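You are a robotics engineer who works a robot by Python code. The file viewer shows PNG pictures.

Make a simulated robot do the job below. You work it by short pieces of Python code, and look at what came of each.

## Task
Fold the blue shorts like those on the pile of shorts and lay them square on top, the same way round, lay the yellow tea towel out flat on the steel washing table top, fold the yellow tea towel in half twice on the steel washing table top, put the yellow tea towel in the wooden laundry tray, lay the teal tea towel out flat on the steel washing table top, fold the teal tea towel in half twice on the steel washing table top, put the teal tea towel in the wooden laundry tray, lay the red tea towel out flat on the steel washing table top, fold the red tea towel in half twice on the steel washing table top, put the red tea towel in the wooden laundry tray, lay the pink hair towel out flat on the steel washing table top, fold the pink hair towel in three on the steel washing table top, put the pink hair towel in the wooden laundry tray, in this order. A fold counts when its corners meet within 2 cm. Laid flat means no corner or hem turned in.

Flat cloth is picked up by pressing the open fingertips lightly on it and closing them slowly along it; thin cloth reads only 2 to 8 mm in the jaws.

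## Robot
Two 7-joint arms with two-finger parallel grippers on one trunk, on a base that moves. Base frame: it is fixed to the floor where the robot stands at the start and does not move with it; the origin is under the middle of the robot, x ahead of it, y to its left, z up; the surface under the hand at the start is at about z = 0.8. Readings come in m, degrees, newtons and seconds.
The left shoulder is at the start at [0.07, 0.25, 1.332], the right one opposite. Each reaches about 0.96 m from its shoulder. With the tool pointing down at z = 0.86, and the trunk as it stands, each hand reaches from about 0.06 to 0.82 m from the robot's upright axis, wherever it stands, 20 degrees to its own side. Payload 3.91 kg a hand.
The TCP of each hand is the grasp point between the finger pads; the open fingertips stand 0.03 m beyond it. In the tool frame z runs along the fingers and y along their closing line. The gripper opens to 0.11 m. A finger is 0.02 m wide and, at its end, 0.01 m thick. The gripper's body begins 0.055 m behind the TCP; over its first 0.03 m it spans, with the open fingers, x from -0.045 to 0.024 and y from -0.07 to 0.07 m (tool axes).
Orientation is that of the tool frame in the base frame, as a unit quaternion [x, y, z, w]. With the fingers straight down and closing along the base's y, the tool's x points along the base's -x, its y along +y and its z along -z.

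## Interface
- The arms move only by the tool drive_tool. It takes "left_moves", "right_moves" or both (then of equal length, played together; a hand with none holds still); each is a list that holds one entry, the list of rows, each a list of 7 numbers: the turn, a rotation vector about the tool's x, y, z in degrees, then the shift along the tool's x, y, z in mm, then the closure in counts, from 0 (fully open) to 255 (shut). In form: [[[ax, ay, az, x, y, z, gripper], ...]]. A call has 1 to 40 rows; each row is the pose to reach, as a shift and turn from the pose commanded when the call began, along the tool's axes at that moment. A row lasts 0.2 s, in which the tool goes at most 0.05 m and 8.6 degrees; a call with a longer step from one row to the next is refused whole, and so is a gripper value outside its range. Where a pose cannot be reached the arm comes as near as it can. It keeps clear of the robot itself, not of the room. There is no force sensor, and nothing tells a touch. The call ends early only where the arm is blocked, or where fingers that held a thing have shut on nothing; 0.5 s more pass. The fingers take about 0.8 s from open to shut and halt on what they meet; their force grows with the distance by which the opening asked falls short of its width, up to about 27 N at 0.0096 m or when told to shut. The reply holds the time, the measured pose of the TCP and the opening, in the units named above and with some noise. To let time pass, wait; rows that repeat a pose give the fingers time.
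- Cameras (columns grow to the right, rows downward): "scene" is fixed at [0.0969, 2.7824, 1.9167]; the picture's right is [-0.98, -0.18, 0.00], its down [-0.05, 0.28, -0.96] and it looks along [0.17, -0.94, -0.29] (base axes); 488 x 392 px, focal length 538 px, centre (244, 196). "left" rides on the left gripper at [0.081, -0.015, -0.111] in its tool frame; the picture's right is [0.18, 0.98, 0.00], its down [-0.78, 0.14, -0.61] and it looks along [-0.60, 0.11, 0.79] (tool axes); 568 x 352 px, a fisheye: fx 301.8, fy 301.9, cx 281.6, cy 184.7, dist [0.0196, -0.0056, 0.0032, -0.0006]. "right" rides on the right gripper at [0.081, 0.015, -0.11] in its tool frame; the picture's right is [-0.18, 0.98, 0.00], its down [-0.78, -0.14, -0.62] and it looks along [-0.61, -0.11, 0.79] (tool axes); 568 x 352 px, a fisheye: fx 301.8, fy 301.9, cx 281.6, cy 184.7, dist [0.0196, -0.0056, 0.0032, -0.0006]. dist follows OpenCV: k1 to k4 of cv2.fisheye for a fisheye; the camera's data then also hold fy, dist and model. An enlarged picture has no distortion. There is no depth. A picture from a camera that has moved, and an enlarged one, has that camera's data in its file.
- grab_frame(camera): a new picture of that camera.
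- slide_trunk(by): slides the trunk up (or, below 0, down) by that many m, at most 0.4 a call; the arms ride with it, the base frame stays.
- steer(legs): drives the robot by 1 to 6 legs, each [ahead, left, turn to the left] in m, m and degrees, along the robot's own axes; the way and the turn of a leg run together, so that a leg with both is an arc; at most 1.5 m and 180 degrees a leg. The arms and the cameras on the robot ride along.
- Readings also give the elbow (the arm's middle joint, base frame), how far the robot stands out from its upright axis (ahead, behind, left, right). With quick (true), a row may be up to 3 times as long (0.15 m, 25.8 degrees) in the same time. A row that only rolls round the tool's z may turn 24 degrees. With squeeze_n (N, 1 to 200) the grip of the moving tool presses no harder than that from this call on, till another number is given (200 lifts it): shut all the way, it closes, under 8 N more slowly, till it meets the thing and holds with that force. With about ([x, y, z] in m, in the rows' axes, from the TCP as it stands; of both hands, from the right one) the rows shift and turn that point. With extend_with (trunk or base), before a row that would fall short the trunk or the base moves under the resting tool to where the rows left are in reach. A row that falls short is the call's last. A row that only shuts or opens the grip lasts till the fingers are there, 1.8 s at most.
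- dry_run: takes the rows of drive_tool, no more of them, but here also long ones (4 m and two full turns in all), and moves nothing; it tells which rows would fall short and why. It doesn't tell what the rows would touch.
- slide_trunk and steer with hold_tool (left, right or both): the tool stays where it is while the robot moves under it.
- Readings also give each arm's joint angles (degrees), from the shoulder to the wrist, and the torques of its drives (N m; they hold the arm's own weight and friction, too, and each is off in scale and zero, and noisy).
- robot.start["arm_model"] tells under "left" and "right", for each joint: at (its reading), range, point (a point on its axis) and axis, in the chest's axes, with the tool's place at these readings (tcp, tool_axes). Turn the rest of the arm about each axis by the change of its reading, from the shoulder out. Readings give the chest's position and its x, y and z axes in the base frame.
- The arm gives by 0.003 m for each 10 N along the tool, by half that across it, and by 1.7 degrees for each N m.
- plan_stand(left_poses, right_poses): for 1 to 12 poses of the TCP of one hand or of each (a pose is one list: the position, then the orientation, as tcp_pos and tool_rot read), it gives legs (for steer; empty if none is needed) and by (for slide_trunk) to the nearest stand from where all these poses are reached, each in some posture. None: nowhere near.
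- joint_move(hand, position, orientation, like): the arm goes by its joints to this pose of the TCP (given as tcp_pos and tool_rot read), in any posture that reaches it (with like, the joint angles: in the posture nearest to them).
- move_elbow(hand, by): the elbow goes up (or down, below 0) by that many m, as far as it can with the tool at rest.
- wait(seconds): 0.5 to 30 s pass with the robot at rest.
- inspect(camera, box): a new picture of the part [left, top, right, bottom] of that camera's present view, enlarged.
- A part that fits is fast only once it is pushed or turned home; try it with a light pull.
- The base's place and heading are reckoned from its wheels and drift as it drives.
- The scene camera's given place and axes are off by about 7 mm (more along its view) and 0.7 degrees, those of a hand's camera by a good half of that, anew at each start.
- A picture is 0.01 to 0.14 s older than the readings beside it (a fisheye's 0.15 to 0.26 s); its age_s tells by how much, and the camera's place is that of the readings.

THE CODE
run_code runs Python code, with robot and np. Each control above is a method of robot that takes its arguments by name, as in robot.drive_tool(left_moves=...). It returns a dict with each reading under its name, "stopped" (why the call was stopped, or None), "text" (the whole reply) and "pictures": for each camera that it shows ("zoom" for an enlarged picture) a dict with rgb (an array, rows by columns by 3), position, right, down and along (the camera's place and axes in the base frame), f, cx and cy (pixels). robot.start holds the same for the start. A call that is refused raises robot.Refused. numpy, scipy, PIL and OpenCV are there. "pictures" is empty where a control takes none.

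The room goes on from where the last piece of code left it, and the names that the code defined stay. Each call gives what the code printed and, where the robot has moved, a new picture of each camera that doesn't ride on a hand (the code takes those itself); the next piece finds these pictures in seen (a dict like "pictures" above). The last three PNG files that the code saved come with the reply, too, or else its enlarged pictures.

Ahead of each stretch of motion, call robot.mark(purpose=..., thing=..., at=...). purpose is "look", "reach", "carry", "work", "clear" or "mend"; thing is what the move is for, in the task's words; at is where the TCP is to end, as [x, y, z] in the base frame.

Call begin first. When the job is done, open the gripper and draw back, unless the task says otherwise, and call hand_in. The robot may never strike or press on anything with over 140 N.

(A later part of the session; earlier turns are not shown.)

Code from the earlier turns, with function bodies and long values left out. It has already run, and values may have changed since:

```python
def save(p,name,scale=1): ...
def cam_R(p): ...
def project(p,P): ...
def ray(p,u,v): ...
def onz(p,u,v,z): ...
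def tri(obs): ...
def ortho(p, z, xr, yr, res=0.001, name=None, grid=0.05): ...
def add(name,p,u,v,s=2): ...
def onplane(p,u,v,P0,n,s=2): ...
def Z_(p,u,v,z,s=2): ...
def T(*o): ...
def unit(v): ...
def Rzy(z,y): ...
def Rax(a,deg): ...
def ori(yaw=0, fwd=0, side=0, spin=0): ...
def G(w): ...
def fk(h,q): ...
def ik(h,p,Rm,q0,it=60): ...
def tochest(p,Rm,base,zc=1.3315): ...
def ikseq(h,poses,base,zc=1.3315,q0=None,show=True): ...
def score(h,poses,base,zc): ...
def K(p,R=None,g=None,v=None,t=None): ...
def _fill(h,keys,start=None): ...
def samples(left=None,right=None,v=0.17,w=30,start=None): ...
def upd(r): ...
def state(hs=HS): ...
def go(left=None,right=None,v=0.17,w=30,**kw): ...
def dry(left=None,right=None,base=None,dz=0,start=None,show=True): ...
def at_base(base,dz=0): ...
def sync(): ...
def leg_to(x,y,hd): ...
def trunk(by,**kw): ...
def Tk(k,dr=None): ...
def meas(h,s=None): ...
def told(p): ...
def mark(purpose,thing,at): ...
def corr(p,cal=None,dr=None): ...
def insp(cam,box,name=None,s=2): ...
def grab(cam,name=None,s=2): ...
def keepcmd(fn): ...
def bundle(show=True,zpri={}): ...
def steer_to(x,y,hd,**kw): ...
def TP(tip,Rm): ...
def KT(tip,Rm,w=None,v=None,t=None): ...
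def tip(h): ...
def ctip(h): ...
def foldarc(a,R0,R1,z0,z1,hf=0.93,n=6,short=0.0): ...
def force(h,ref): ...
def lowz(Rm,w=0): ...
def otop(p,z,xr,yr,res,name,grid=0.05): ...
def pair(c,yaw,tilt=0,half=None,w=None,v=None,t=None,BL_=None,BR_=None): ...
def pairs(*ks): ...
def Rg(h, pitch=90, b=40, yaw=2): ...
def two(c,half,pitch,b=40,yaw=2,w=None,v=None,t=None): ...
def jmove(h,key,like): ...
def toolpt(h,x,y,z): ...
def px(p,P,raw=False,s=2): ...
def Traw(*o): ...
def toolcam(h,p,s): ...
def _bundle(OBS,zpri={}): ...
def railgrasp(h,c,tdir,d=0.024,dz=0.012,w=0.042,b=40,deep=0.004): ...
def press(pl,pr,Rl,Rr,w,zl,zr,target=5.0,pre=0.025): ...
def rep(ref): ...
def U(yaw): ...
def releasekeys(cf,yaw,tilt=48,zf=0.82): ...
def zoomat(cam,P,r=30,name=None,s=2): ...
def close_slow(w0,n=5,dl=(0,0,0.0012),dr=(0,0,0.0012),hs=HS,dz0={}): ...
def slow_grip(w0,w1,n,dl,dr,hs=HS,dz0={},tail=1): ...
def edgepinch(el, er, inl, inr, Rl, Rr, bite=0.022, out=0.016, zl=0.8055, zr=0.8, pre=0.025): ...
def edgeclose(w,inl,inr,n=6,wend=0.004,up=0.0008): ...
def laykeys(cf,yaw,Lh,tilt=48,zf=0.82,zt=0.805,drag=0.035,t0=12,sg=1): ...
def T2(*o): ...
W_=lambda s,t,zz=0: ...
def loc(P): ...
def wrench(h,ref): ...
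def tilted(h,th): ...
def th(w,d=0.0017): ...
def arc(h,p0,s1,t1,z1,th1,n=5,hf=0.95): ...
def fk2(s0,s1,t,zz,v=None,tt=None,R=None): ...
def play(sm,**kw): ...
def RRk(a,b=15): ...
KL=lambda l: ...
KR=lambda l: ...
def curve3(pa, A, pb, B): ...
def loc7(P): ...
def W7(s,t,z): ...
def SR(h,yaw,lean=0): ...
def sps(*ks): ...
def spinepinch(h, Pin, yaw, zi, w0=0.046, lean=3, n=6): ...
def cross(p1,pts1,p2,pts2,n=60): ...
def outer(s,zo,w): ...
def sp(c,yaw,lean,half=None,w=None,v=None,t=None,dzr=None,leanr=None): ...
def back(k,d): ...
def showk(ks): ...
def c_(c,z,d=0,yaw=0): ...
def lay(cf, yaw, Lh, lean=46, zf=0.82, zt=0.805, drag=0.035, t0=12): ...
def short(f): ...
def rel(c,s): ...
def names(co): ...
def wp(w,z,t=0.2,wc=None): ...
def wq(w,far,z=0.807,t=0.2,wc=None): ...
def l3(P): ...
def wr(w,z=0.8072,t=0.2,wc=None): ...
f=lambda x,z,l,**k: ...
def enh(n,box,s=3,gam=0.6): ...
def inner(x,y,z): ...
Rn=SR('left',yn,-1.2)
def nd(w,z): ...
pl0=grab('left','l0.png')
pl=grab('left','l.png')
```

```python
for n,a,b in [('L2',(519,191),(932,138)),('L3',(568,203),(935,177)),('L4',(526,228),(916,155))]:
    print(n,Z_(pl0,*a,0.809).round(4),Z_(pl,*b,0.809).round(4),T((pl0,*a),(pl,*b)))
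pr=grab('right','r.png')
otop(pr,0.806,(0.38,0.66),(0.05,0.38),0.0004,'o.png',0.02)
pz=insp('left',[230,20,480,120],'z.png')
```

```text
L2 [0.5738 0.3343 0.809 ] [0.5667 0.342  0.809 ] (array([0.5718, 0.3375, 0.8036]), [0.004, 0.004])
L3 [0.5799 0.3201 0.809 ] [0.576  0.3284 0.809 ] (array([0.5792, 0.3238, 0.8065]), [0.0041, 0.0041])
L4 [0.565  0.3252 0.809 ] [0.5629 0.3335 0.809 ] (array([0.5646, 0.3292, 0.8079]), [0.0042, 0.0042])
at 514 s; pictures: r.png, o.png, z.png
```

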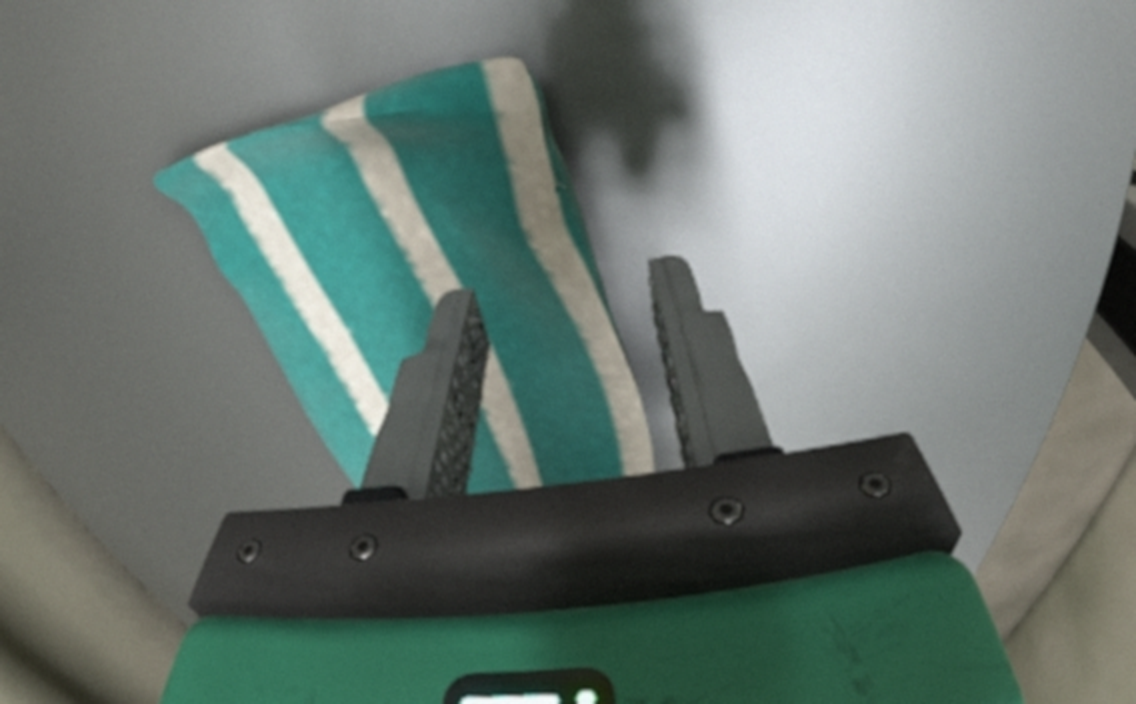

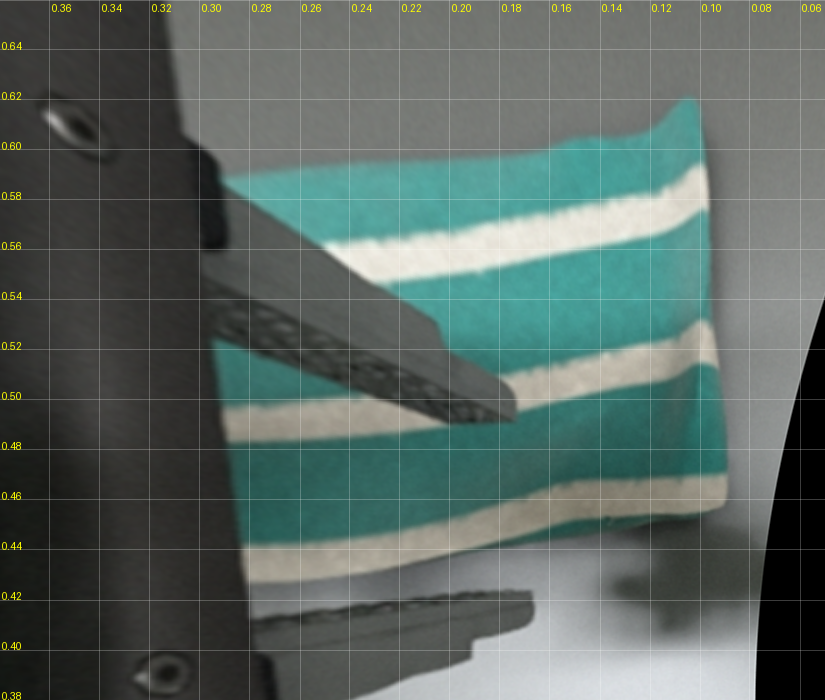

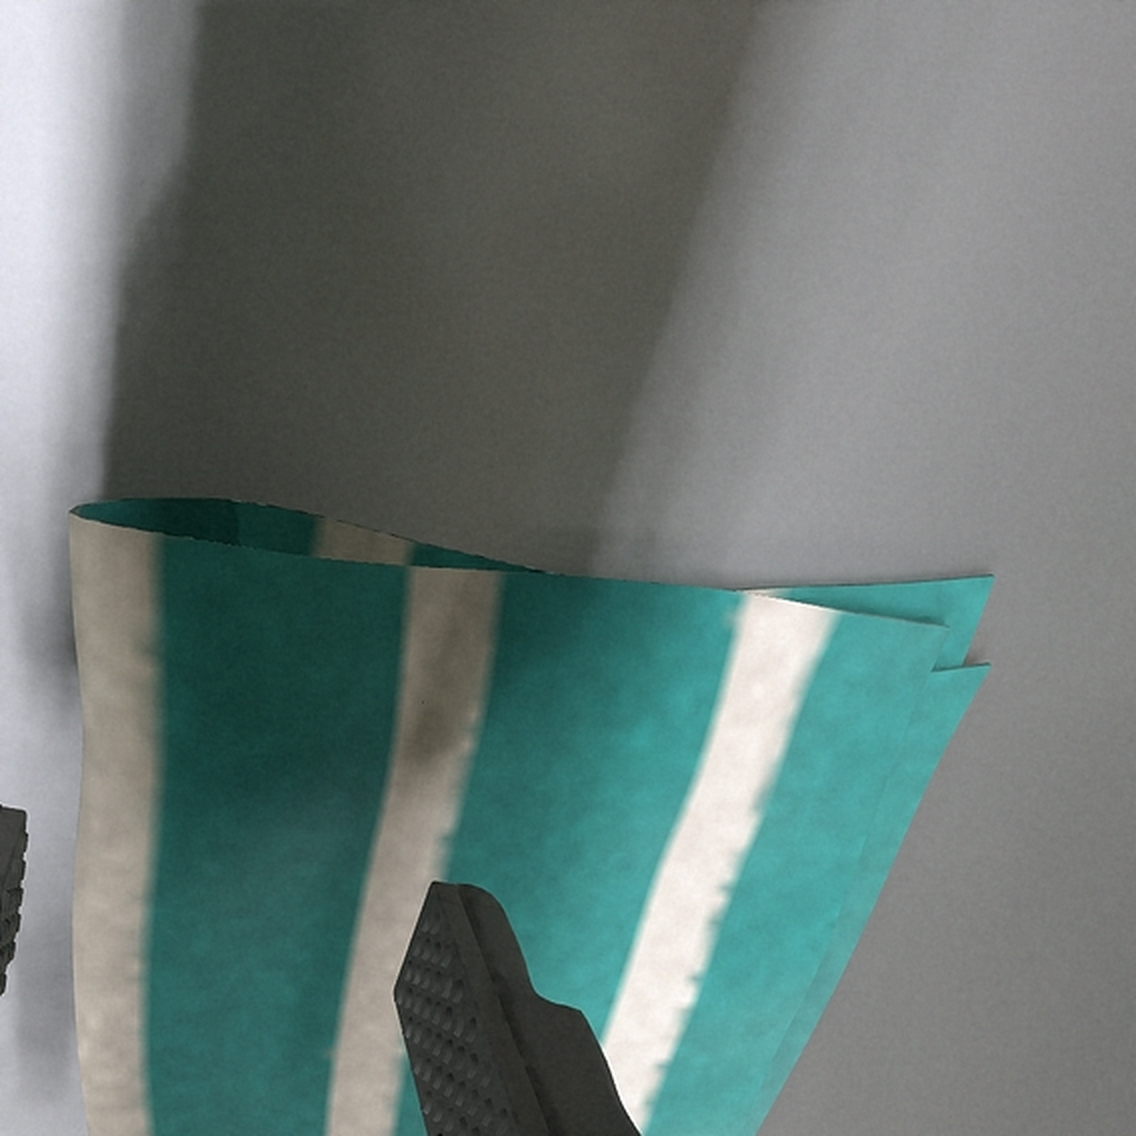

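```python
yw=8
kl,cl_=spinepinch('left',(0.454,0.297),yw,0.8076,w0=0.054,lean=4,n=7)
kr,cr_=spinepinch('right',(0.475,0.155),yw,0.8012,w0=0.050,lean=5,n=7)
mark('reach','teal tea towel',[0.45,0.297,0.838])
kl[0]['t']=0.6; kr[0]['t']=0.6
go(kl,kr); state()
pl=grab('left','l.png'); pr=grab('right','r.png')
```

```text
left p [0.4252 0.2933 0.8374] dev mm [0.  0.4 2.1] rot 0.3 w 0.0526 q [ 60.   9. -92.  98.  55. -88.   6.] elb [0.39 0.66 1.05]
right p [0.4477 0.1504 0.8328] dev mm [-0.  -0.8  4.3] rot 0.5 w 0.0495 q [ 59.  50. -90. 116.  57. -76. -27.] elb [ 0.3  -0.19  1.11]
t 515.5 chest [-0.0096, 0.349, 1.2528] base [-0.0135, 0.3484, 1.2]
at 515 s; pictures: scene, l.png, r.png
```

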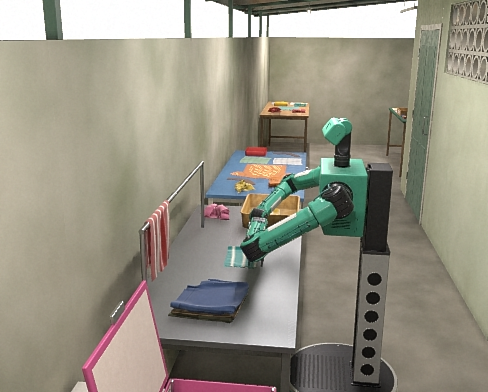

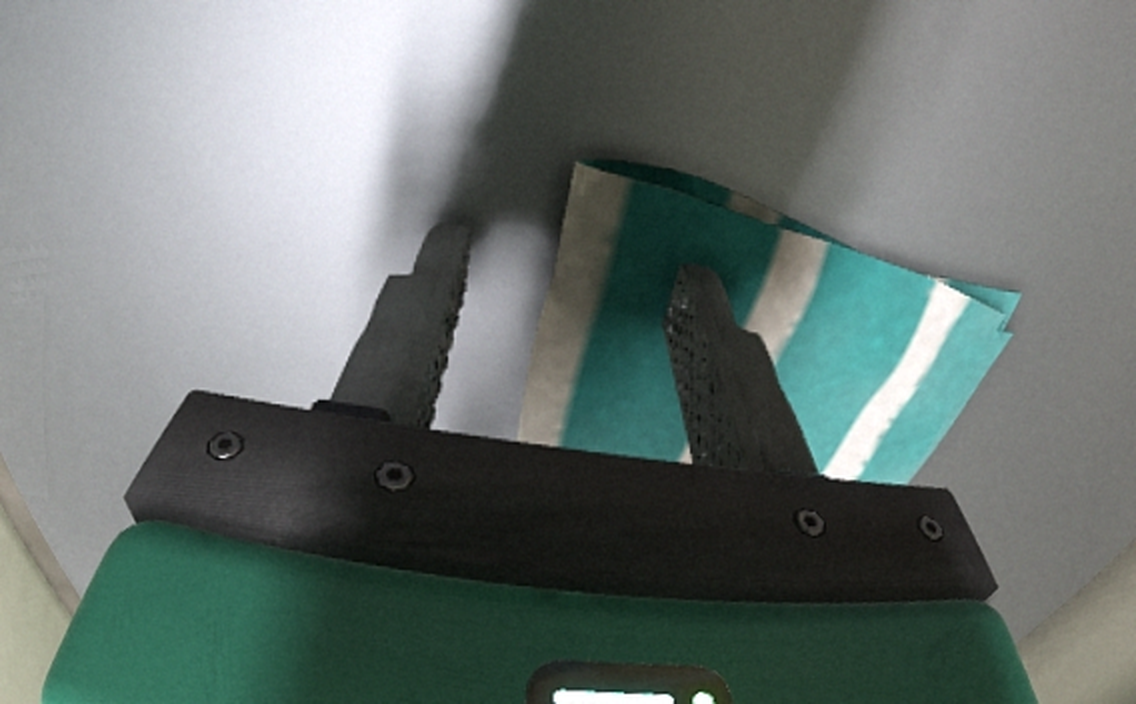

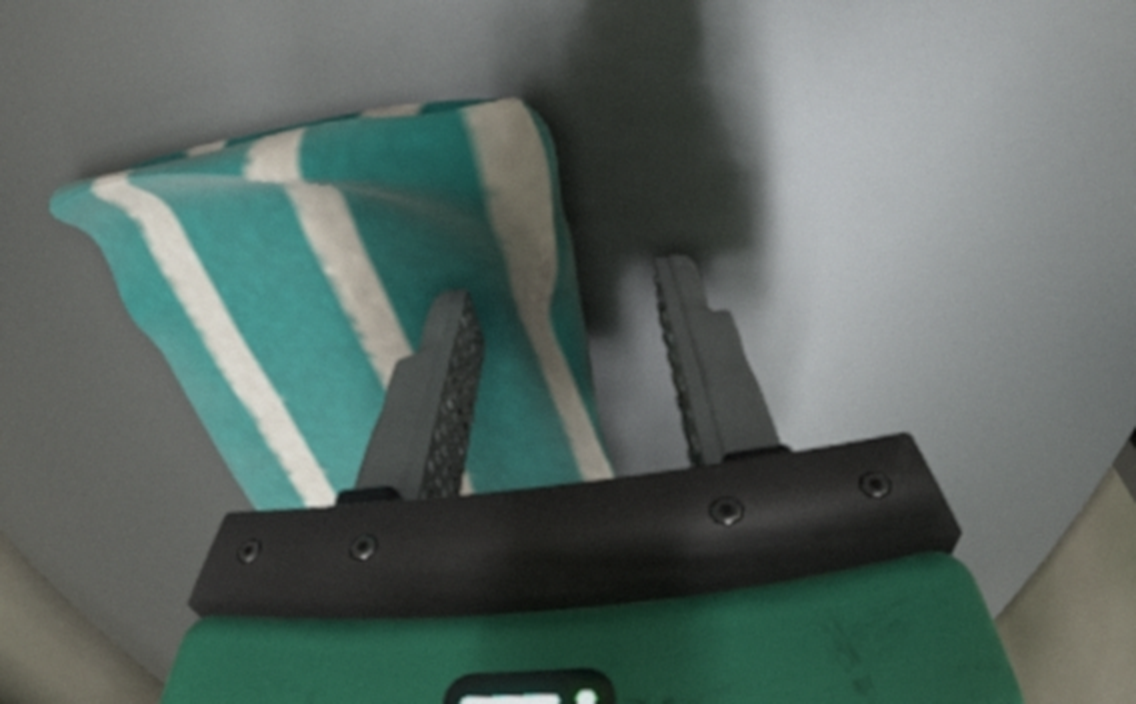

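```python
pz=insp('left',[270,60,400,160],'z.png')
pz2=insp('right',[200,40,360,200],'z2.png')
```

```text
at 515 s; pictures: z.png, z2.png
```

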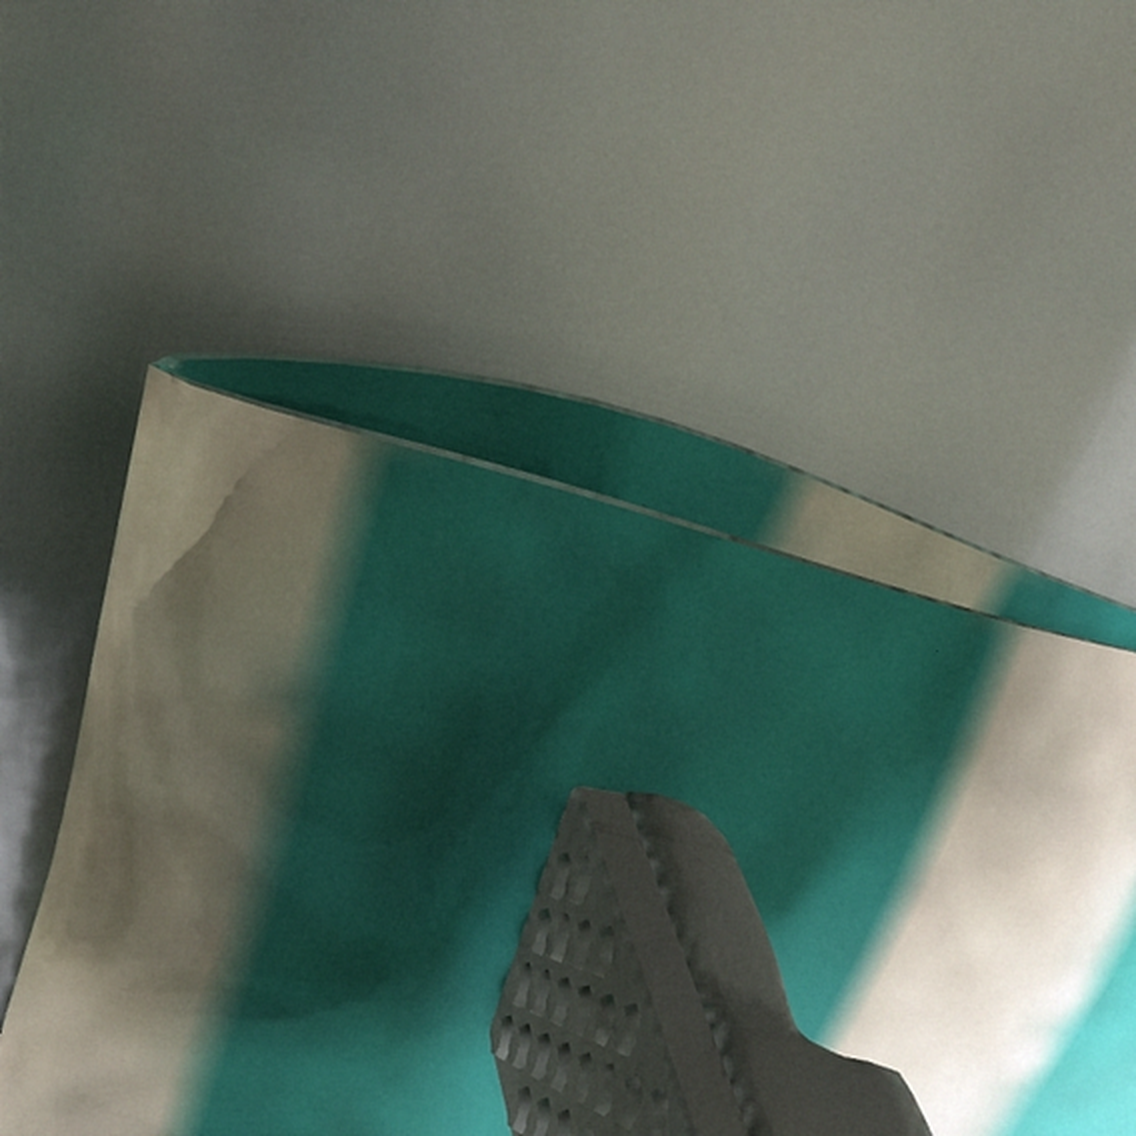

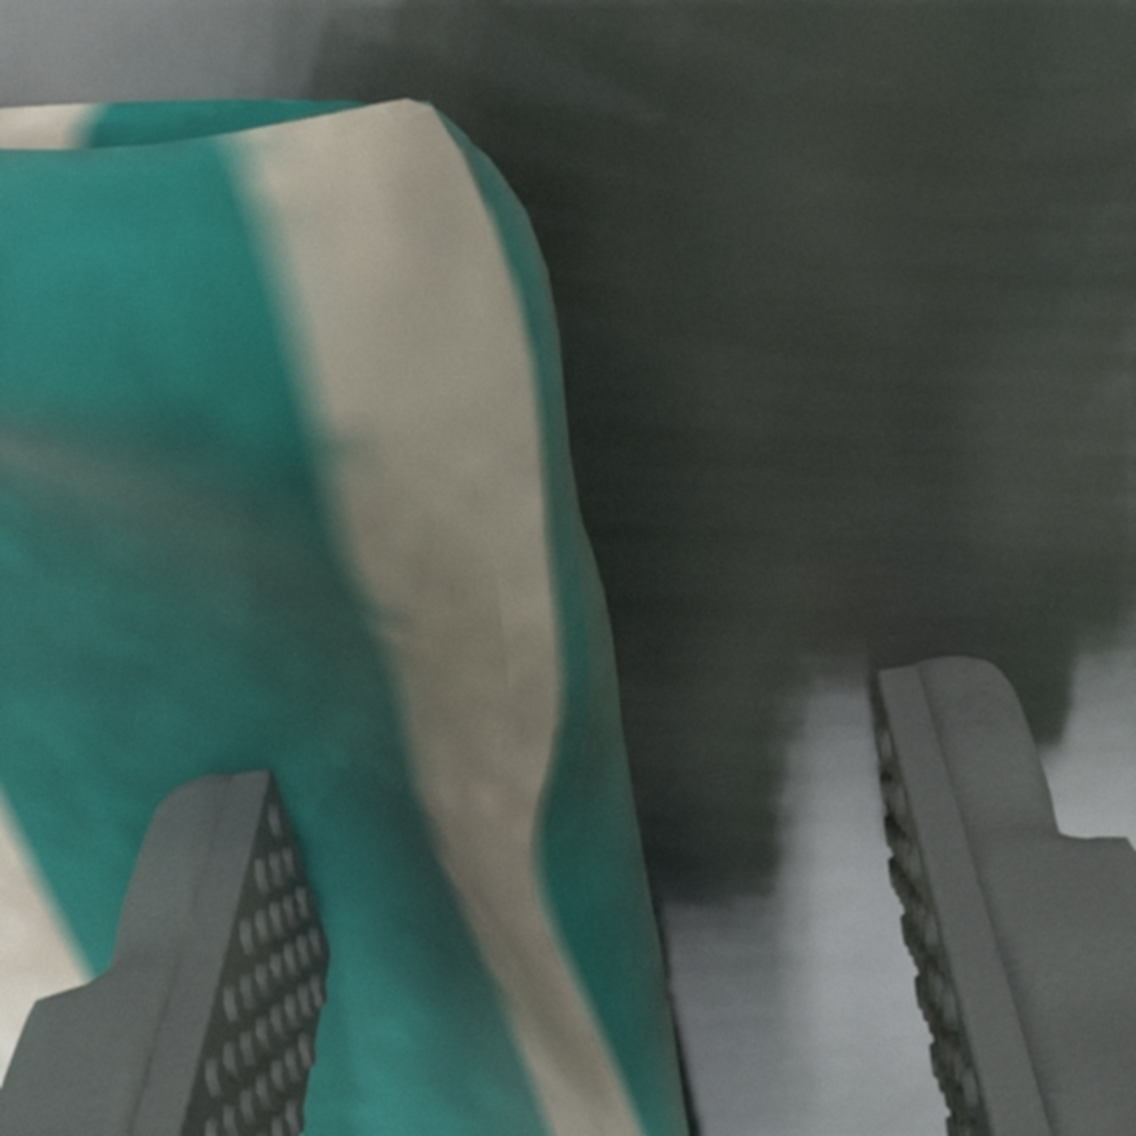

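```python
kl,cl_=spinepinch('left',(0.463,0.297),yw,0.8076,w0=0.054,lean=4,n=7)
p0=ctip('left')
go([KT(p0+[0,0,0.008],SR('left',yw,4),t=0.2),kl[1],kl[2]])
go(cl_,cr_); state()
pl=grab('left','l.png'); pr=grab('right','r.png')
```

```text
left p [0.4591 0.296  0.8433] dev mm [ 0.7 -0.4  4.8] rot 0.6 w 0.0082 q [ 61.   9. -90.  94.  56. -87.   2.] elb [0.4  0.65 1.06]
right p [0.4703 0.1543 0.8342] dev mm [ 0.4 -0.   2.3] rot 0.2 w 0.0066 q [ 59.  49. -89. 112.  58. -76. -29.] elb [ 0.31 -0.18  1.11]
t 519.1 chest [-0.0094, 0.3493, 1.2524] base [-0.0135, 0.3484, 1.2]
at 519 s; pictures: scene, l.png, r.png
```

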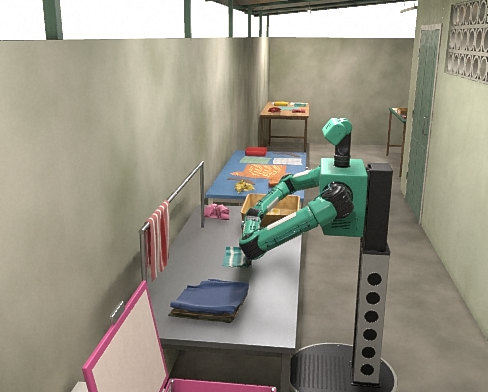

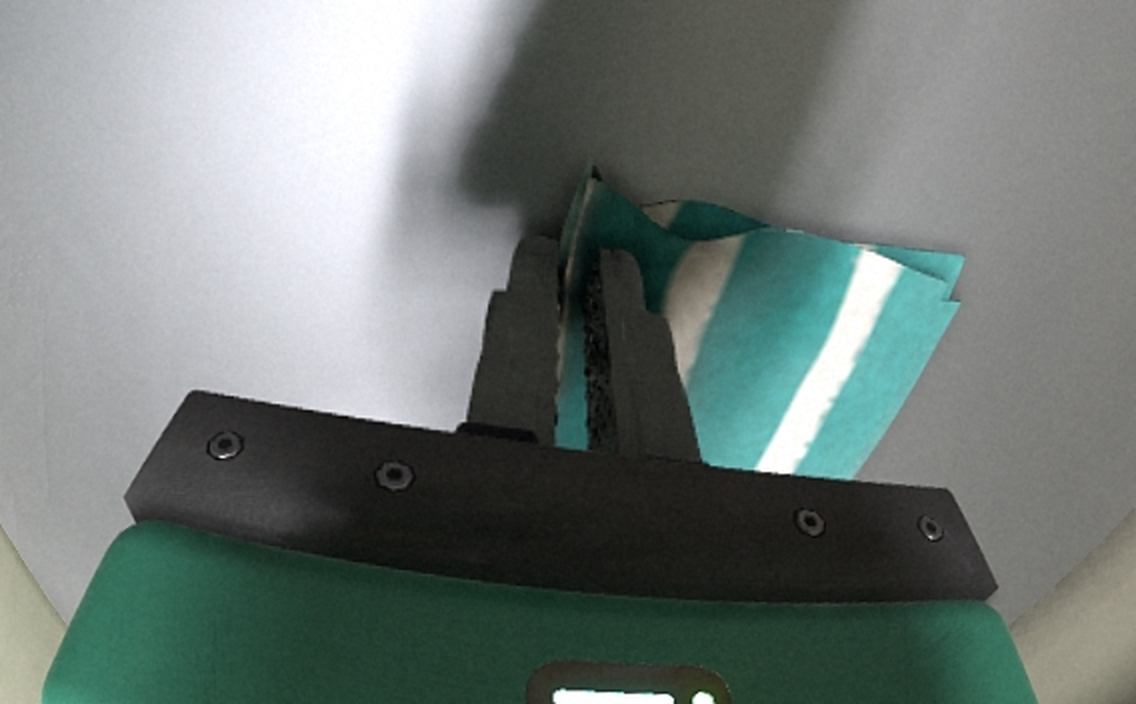

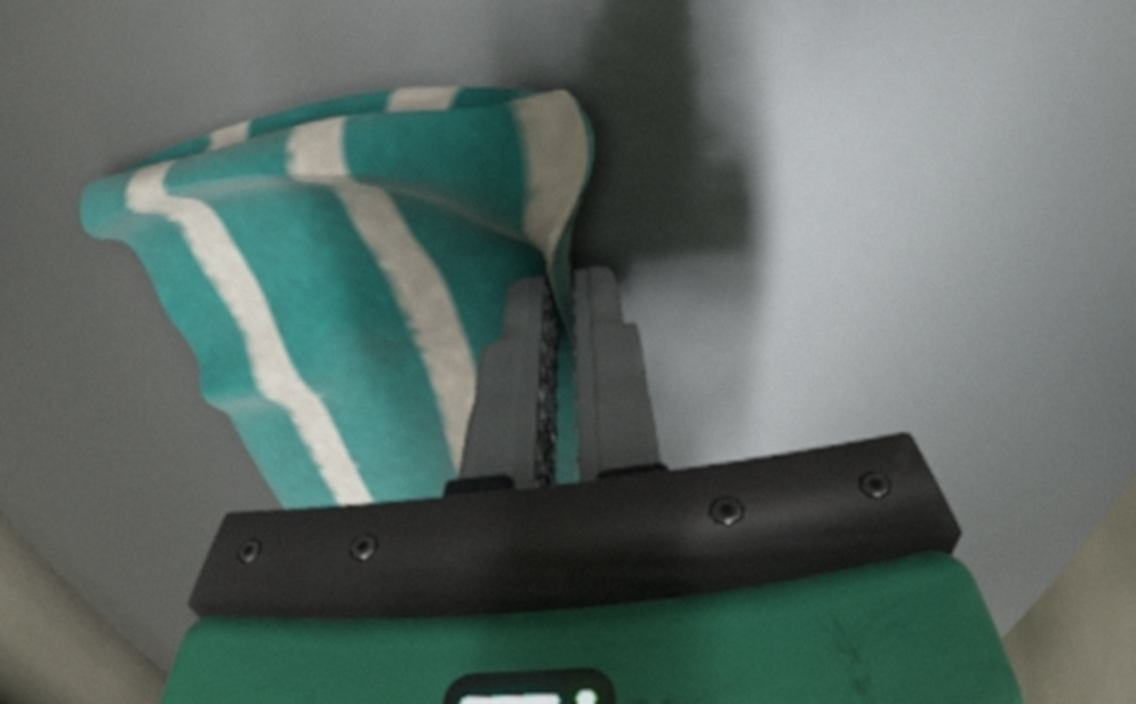

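```python
pz=insp('left',[240,60,400,170],'z0.png')
a=ctip('left'); b=ctip('right'); print(a,b)
cc=(a+b)/2; HF=float(np.linalg.norm((a-b)[:2])/2); yp=np.degrees(np.arctan2(*(a-b)[[1,0]]))-90; print(cc,HF,yp)
mark('carry','teal tea towel',[0.36,-0.40,1.11])
go(*sps(sp([cc[0]+0.008,cc[1],0.84],6,4,v=0.08),sp([cc[0]+0.035,cc[1],0.905],4,2,v=0.12),sp([cc[0]+0.05,cc[1]-0.005,0.975],2,0),sp([cc[0]+0.03,cc[1]-0.01,1.085],2,0)))
state()
pl=grab('left','l.png'); pr=grab('right','r.png')
ps=insp('scene',[205,180,295,280],'s.png')
```

```text
[0.4605 0.2967 0.8086] [0.4725 0.1547 0.802 ]
[0.4665 0.2257 0.8053] 0.07125307010929424 4.830419958289923
left p [0.4947 0.2867 1.115 ] dev mm [ 0.7 -0.1  0. ] rot 0.1 w 0.0047 q [  87.    7.  -79.   94.   87. -101.   -4.] elb [0.45 0.64 1.24]
right p [0.4993 0.1436 1.1083] dev mm [ 0.3 -0.9 -0.7] rot 0.3 w 0.0031 q [  83.   50.  -75.  115.   90. -101.  -26.] elb [ 0.34 -0.19  1.23]
t 521.8 chest [-0.0071, 0.3487, 1.2587] base [-0.0135, 0.3484, 1.2]
at 524 s; pictures: scene, l.png, r.png, s.png
```

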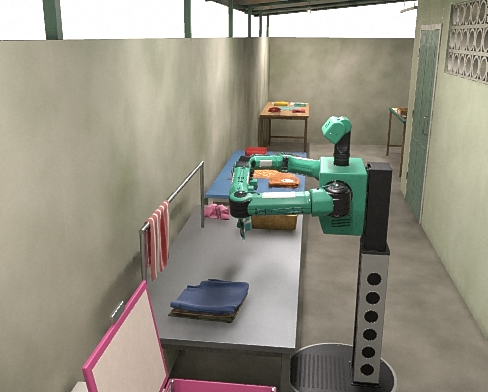

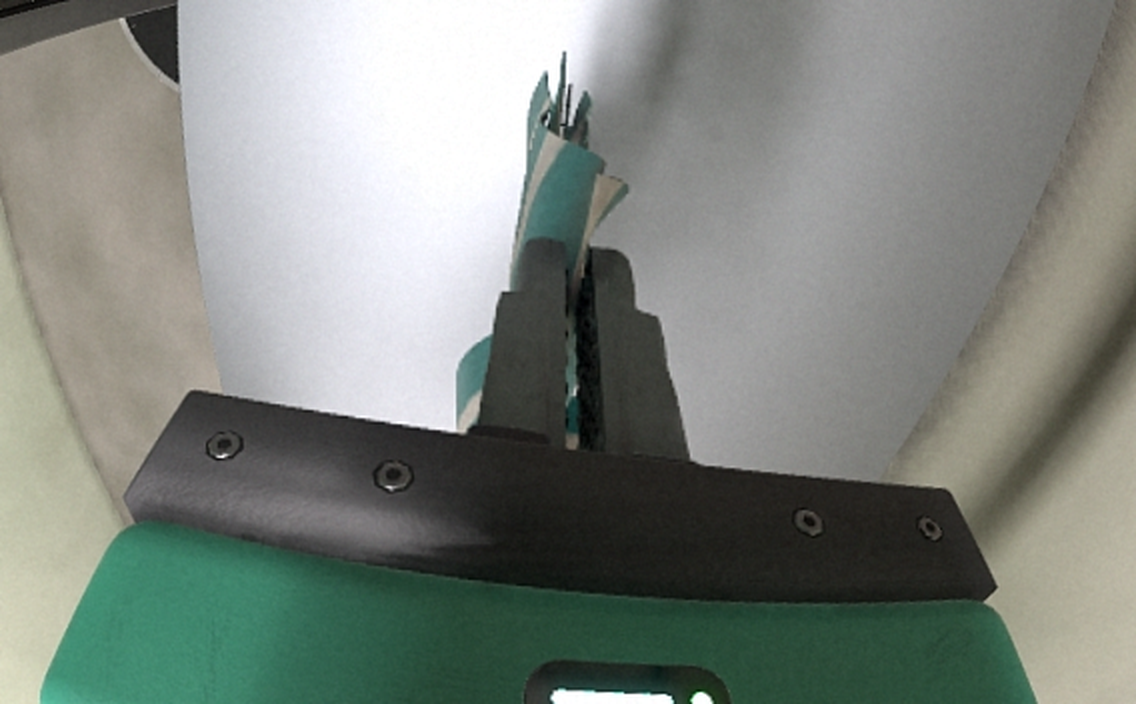

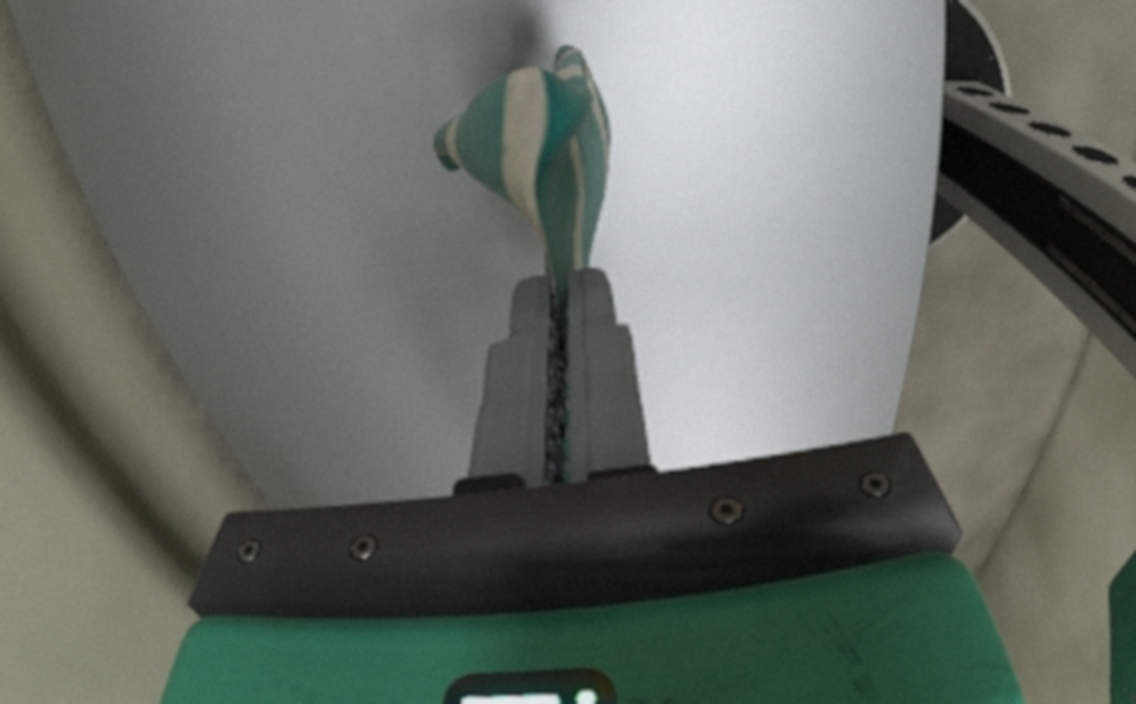

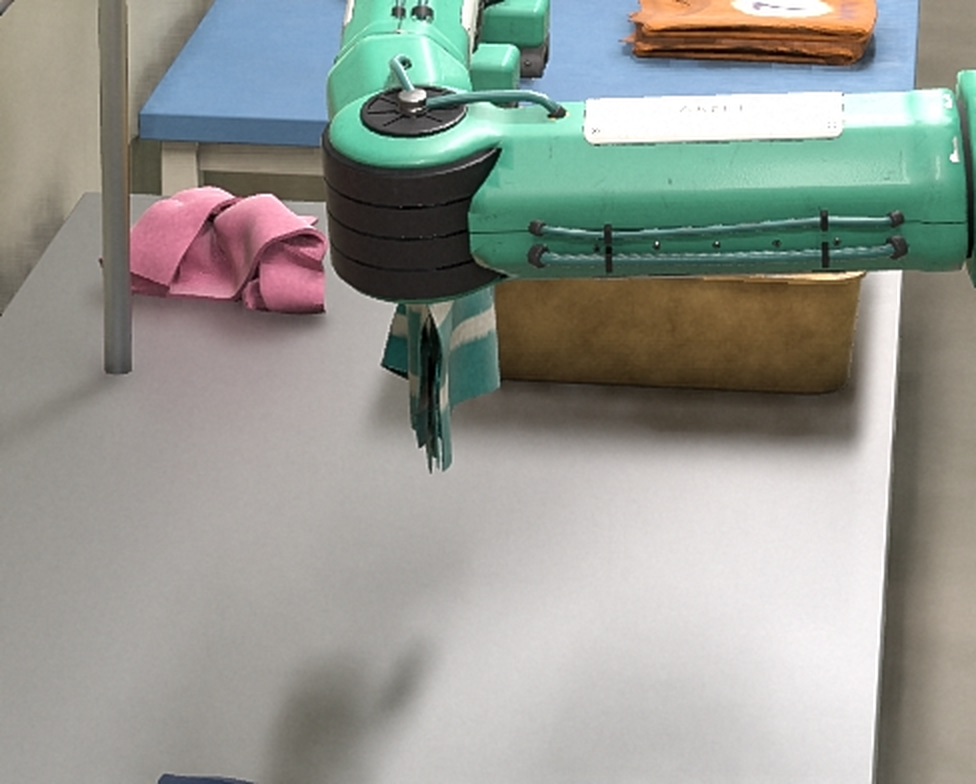

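```python
pz=insp('left',[225,15,345,135],'z.png')
pz2=insp('right',[200,10,340,150],'z2.png')
ps=insp('scene',[232,208,260,242],'s.png')
```

```text
at 524 s; pictures: z.png, z2.png, s.png
```

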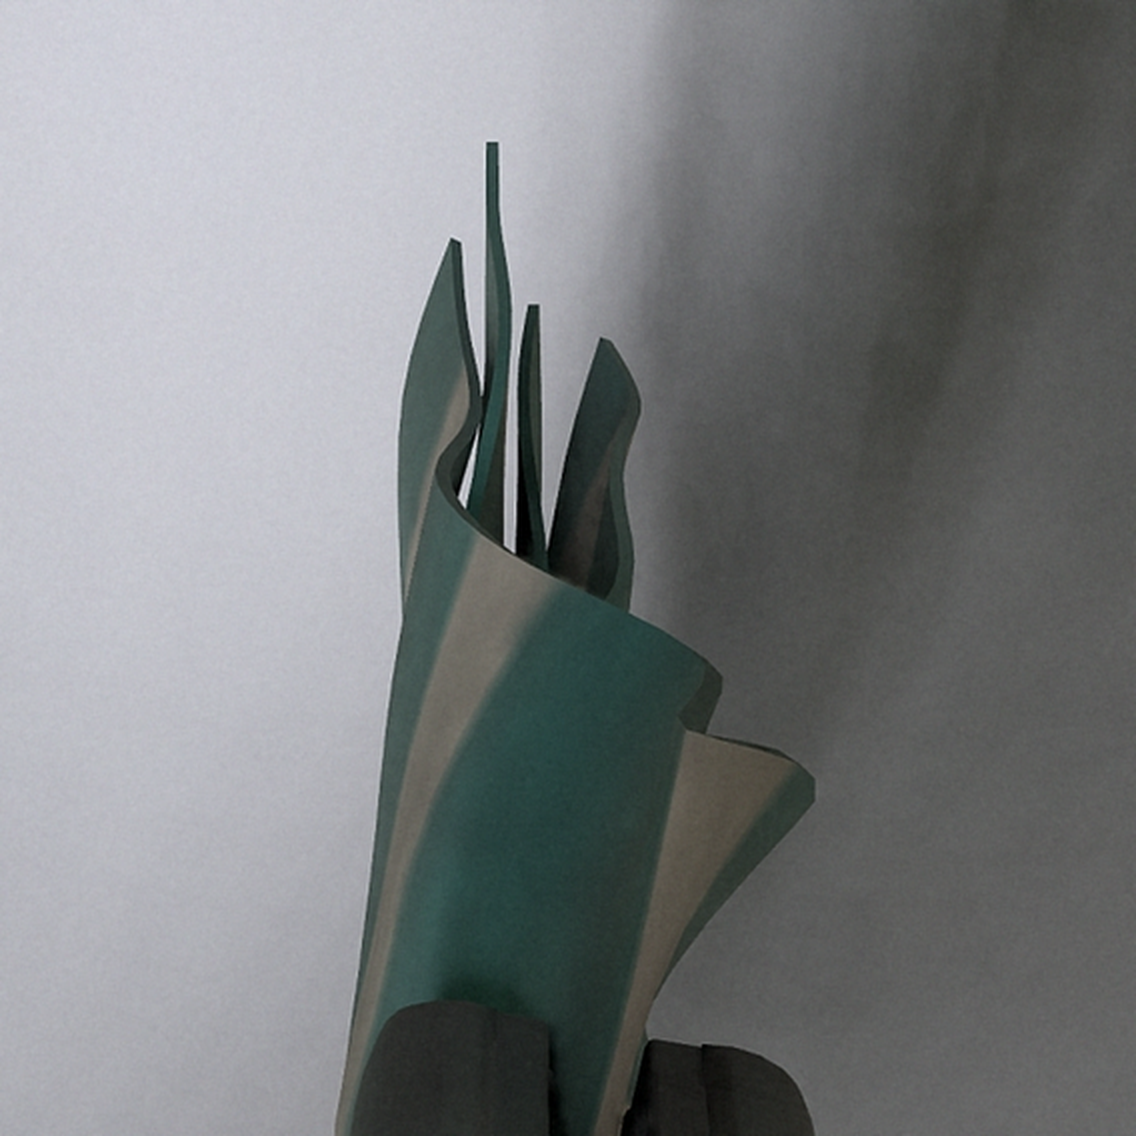

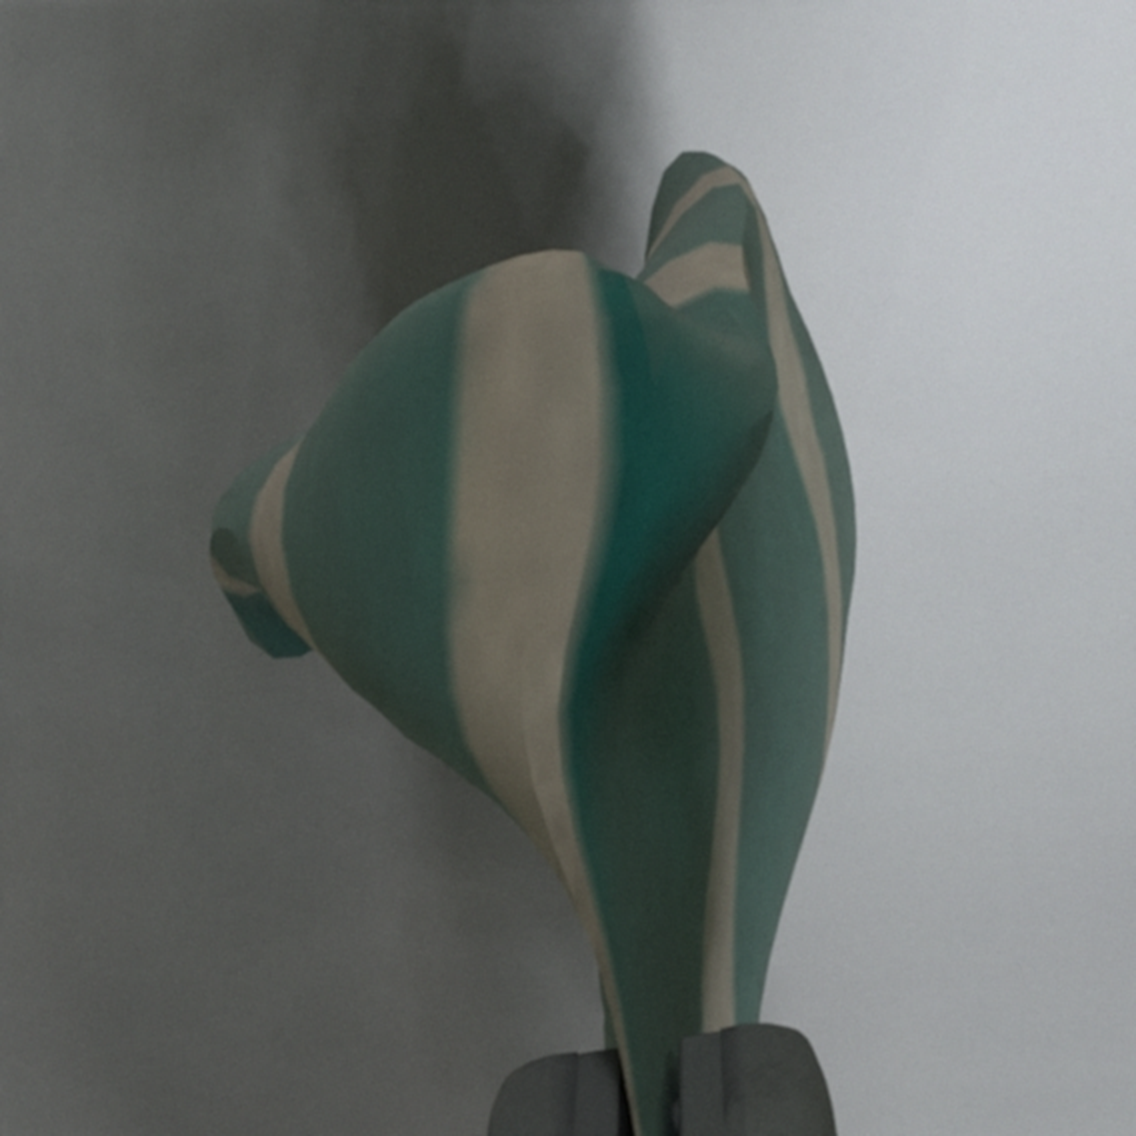

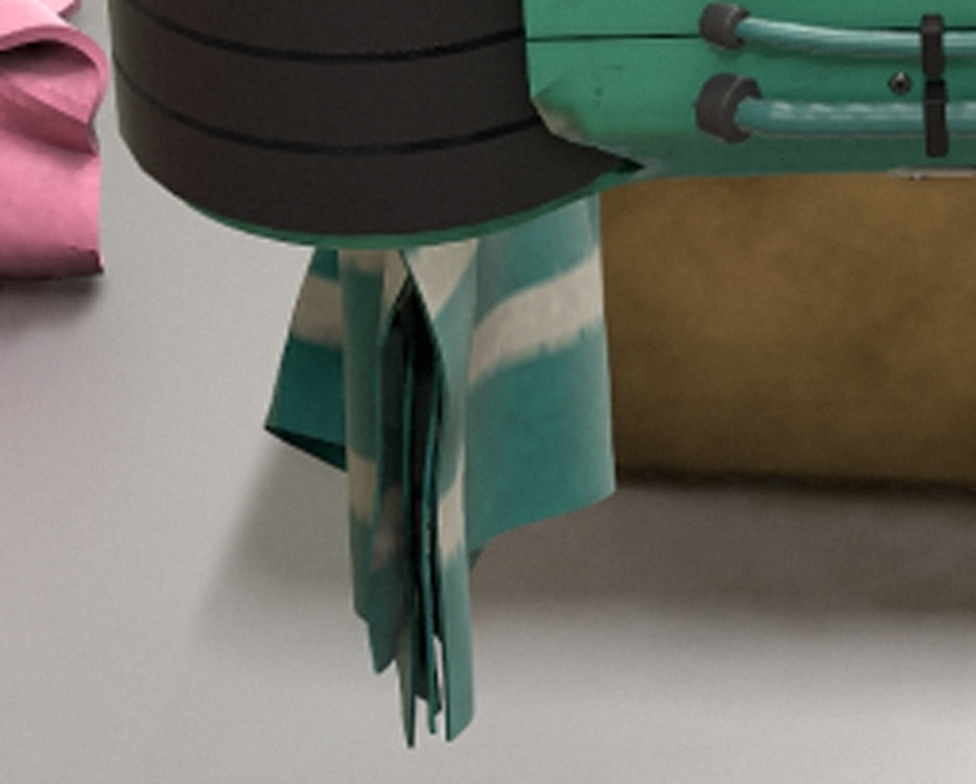

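```python
CT={}
for n,a,b in [('L1',(455,240),(450,742)),('L2',(492,143),(432,733)),('L3',(533,305),(412,745)),('L4',(603,339),(380,670))]:
    X,er=T((pz,*a),(ps,*b)); CT[n]=X; print(n,X.round(4),er)
for h,k in zip(('left','right'),(0,1)): print(h,ctip(h))
```

```text
L1 [0.483  0.3132 0.945 ] [0.0054, 0.0054]
L2 [0.4851 0.3234 0.9508] [0.0056, 0.0056]
L3 [0.4921 0.3083 0.9417] [0.0053, 0.0053]
L4 [0.4989 0.3098 0.959 ] [0.0052, 0.0052]
left [0.494  0.2869 1.085 ]
right [0.499  0.1444 1.079 ]
at 524 s; pictures: none, as the robot has not moved
```

```python
BT=(-0.025,-0.28,1.7)
XC=0.441
def tl(y,z,l,**k): return sp([XC-(y+0.45)*0.035,y,z],-88,l,**k)
k1=[sp([0.47,-0.49,1.07],-35,4),sp([0.45,-0.565,1.04],-75,14),tl(-0.602,0.995,24),tl(-0.602,0.968,28,v=0.08)]
k2=[tl(-0.595,0.955,30,v=0.07),tl(-0.575,0.946,31,v=0.08),tl(-0.55,0.932,32,v=0.1),tl(-0.52,0.91,33),tl(-0.49,0.881,35),tl(-0.465,0.852,36),tl(-0.45,0.834,37,v=0.07)]
for B in [BT,(-0.025,-0.28,-8),(-0.04,-0.28,-15)]:
    r=dry(*sps(*(k1+k2)),base=B,start=at_base(B))
```

```text
27 rows: every row is in reach
26 rows: every row is in reach
25 rows: every row is in reach
at 524 s; pictures: scene
```

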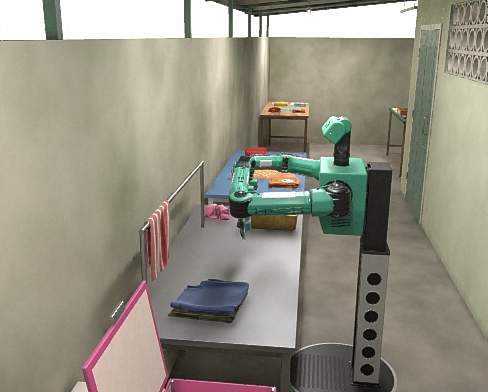

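```python
mark('carry','teal tea towel',[0.51,-0.45,0.86])
steer_to(*BT); state()
pl=grab('left','l.png'); pr=grab('right','r.png')
otop(pr,0.815,(0.22,0.66),(-0.72,-0.2),0.0006,'o.png',0.05)
```

```text
left p [ 0.5023 -0.3387  1.1154] dev mm [0. 0. 0.] rot 0.0 w 0.0047 q [  87.    7.  -79.   94.   87. -101.   -4.] elb [0.45 0.02 1.24]
right p [ 0.5086 -0.4817  1.1087] dev mm [0. 0. 0.] rot 0.0 w 0.0031 q [  83.   50.  -75.  115.   90. -101.  -25.] elb [ 0.35 -0.81  1.23]
t 528.5 chest [-0.0043, -0.2807, 1.2588] base [-0.0122, -0.2809, 1.9]
at 530 s; pictures: scene, l.png, r.png, o.png
```

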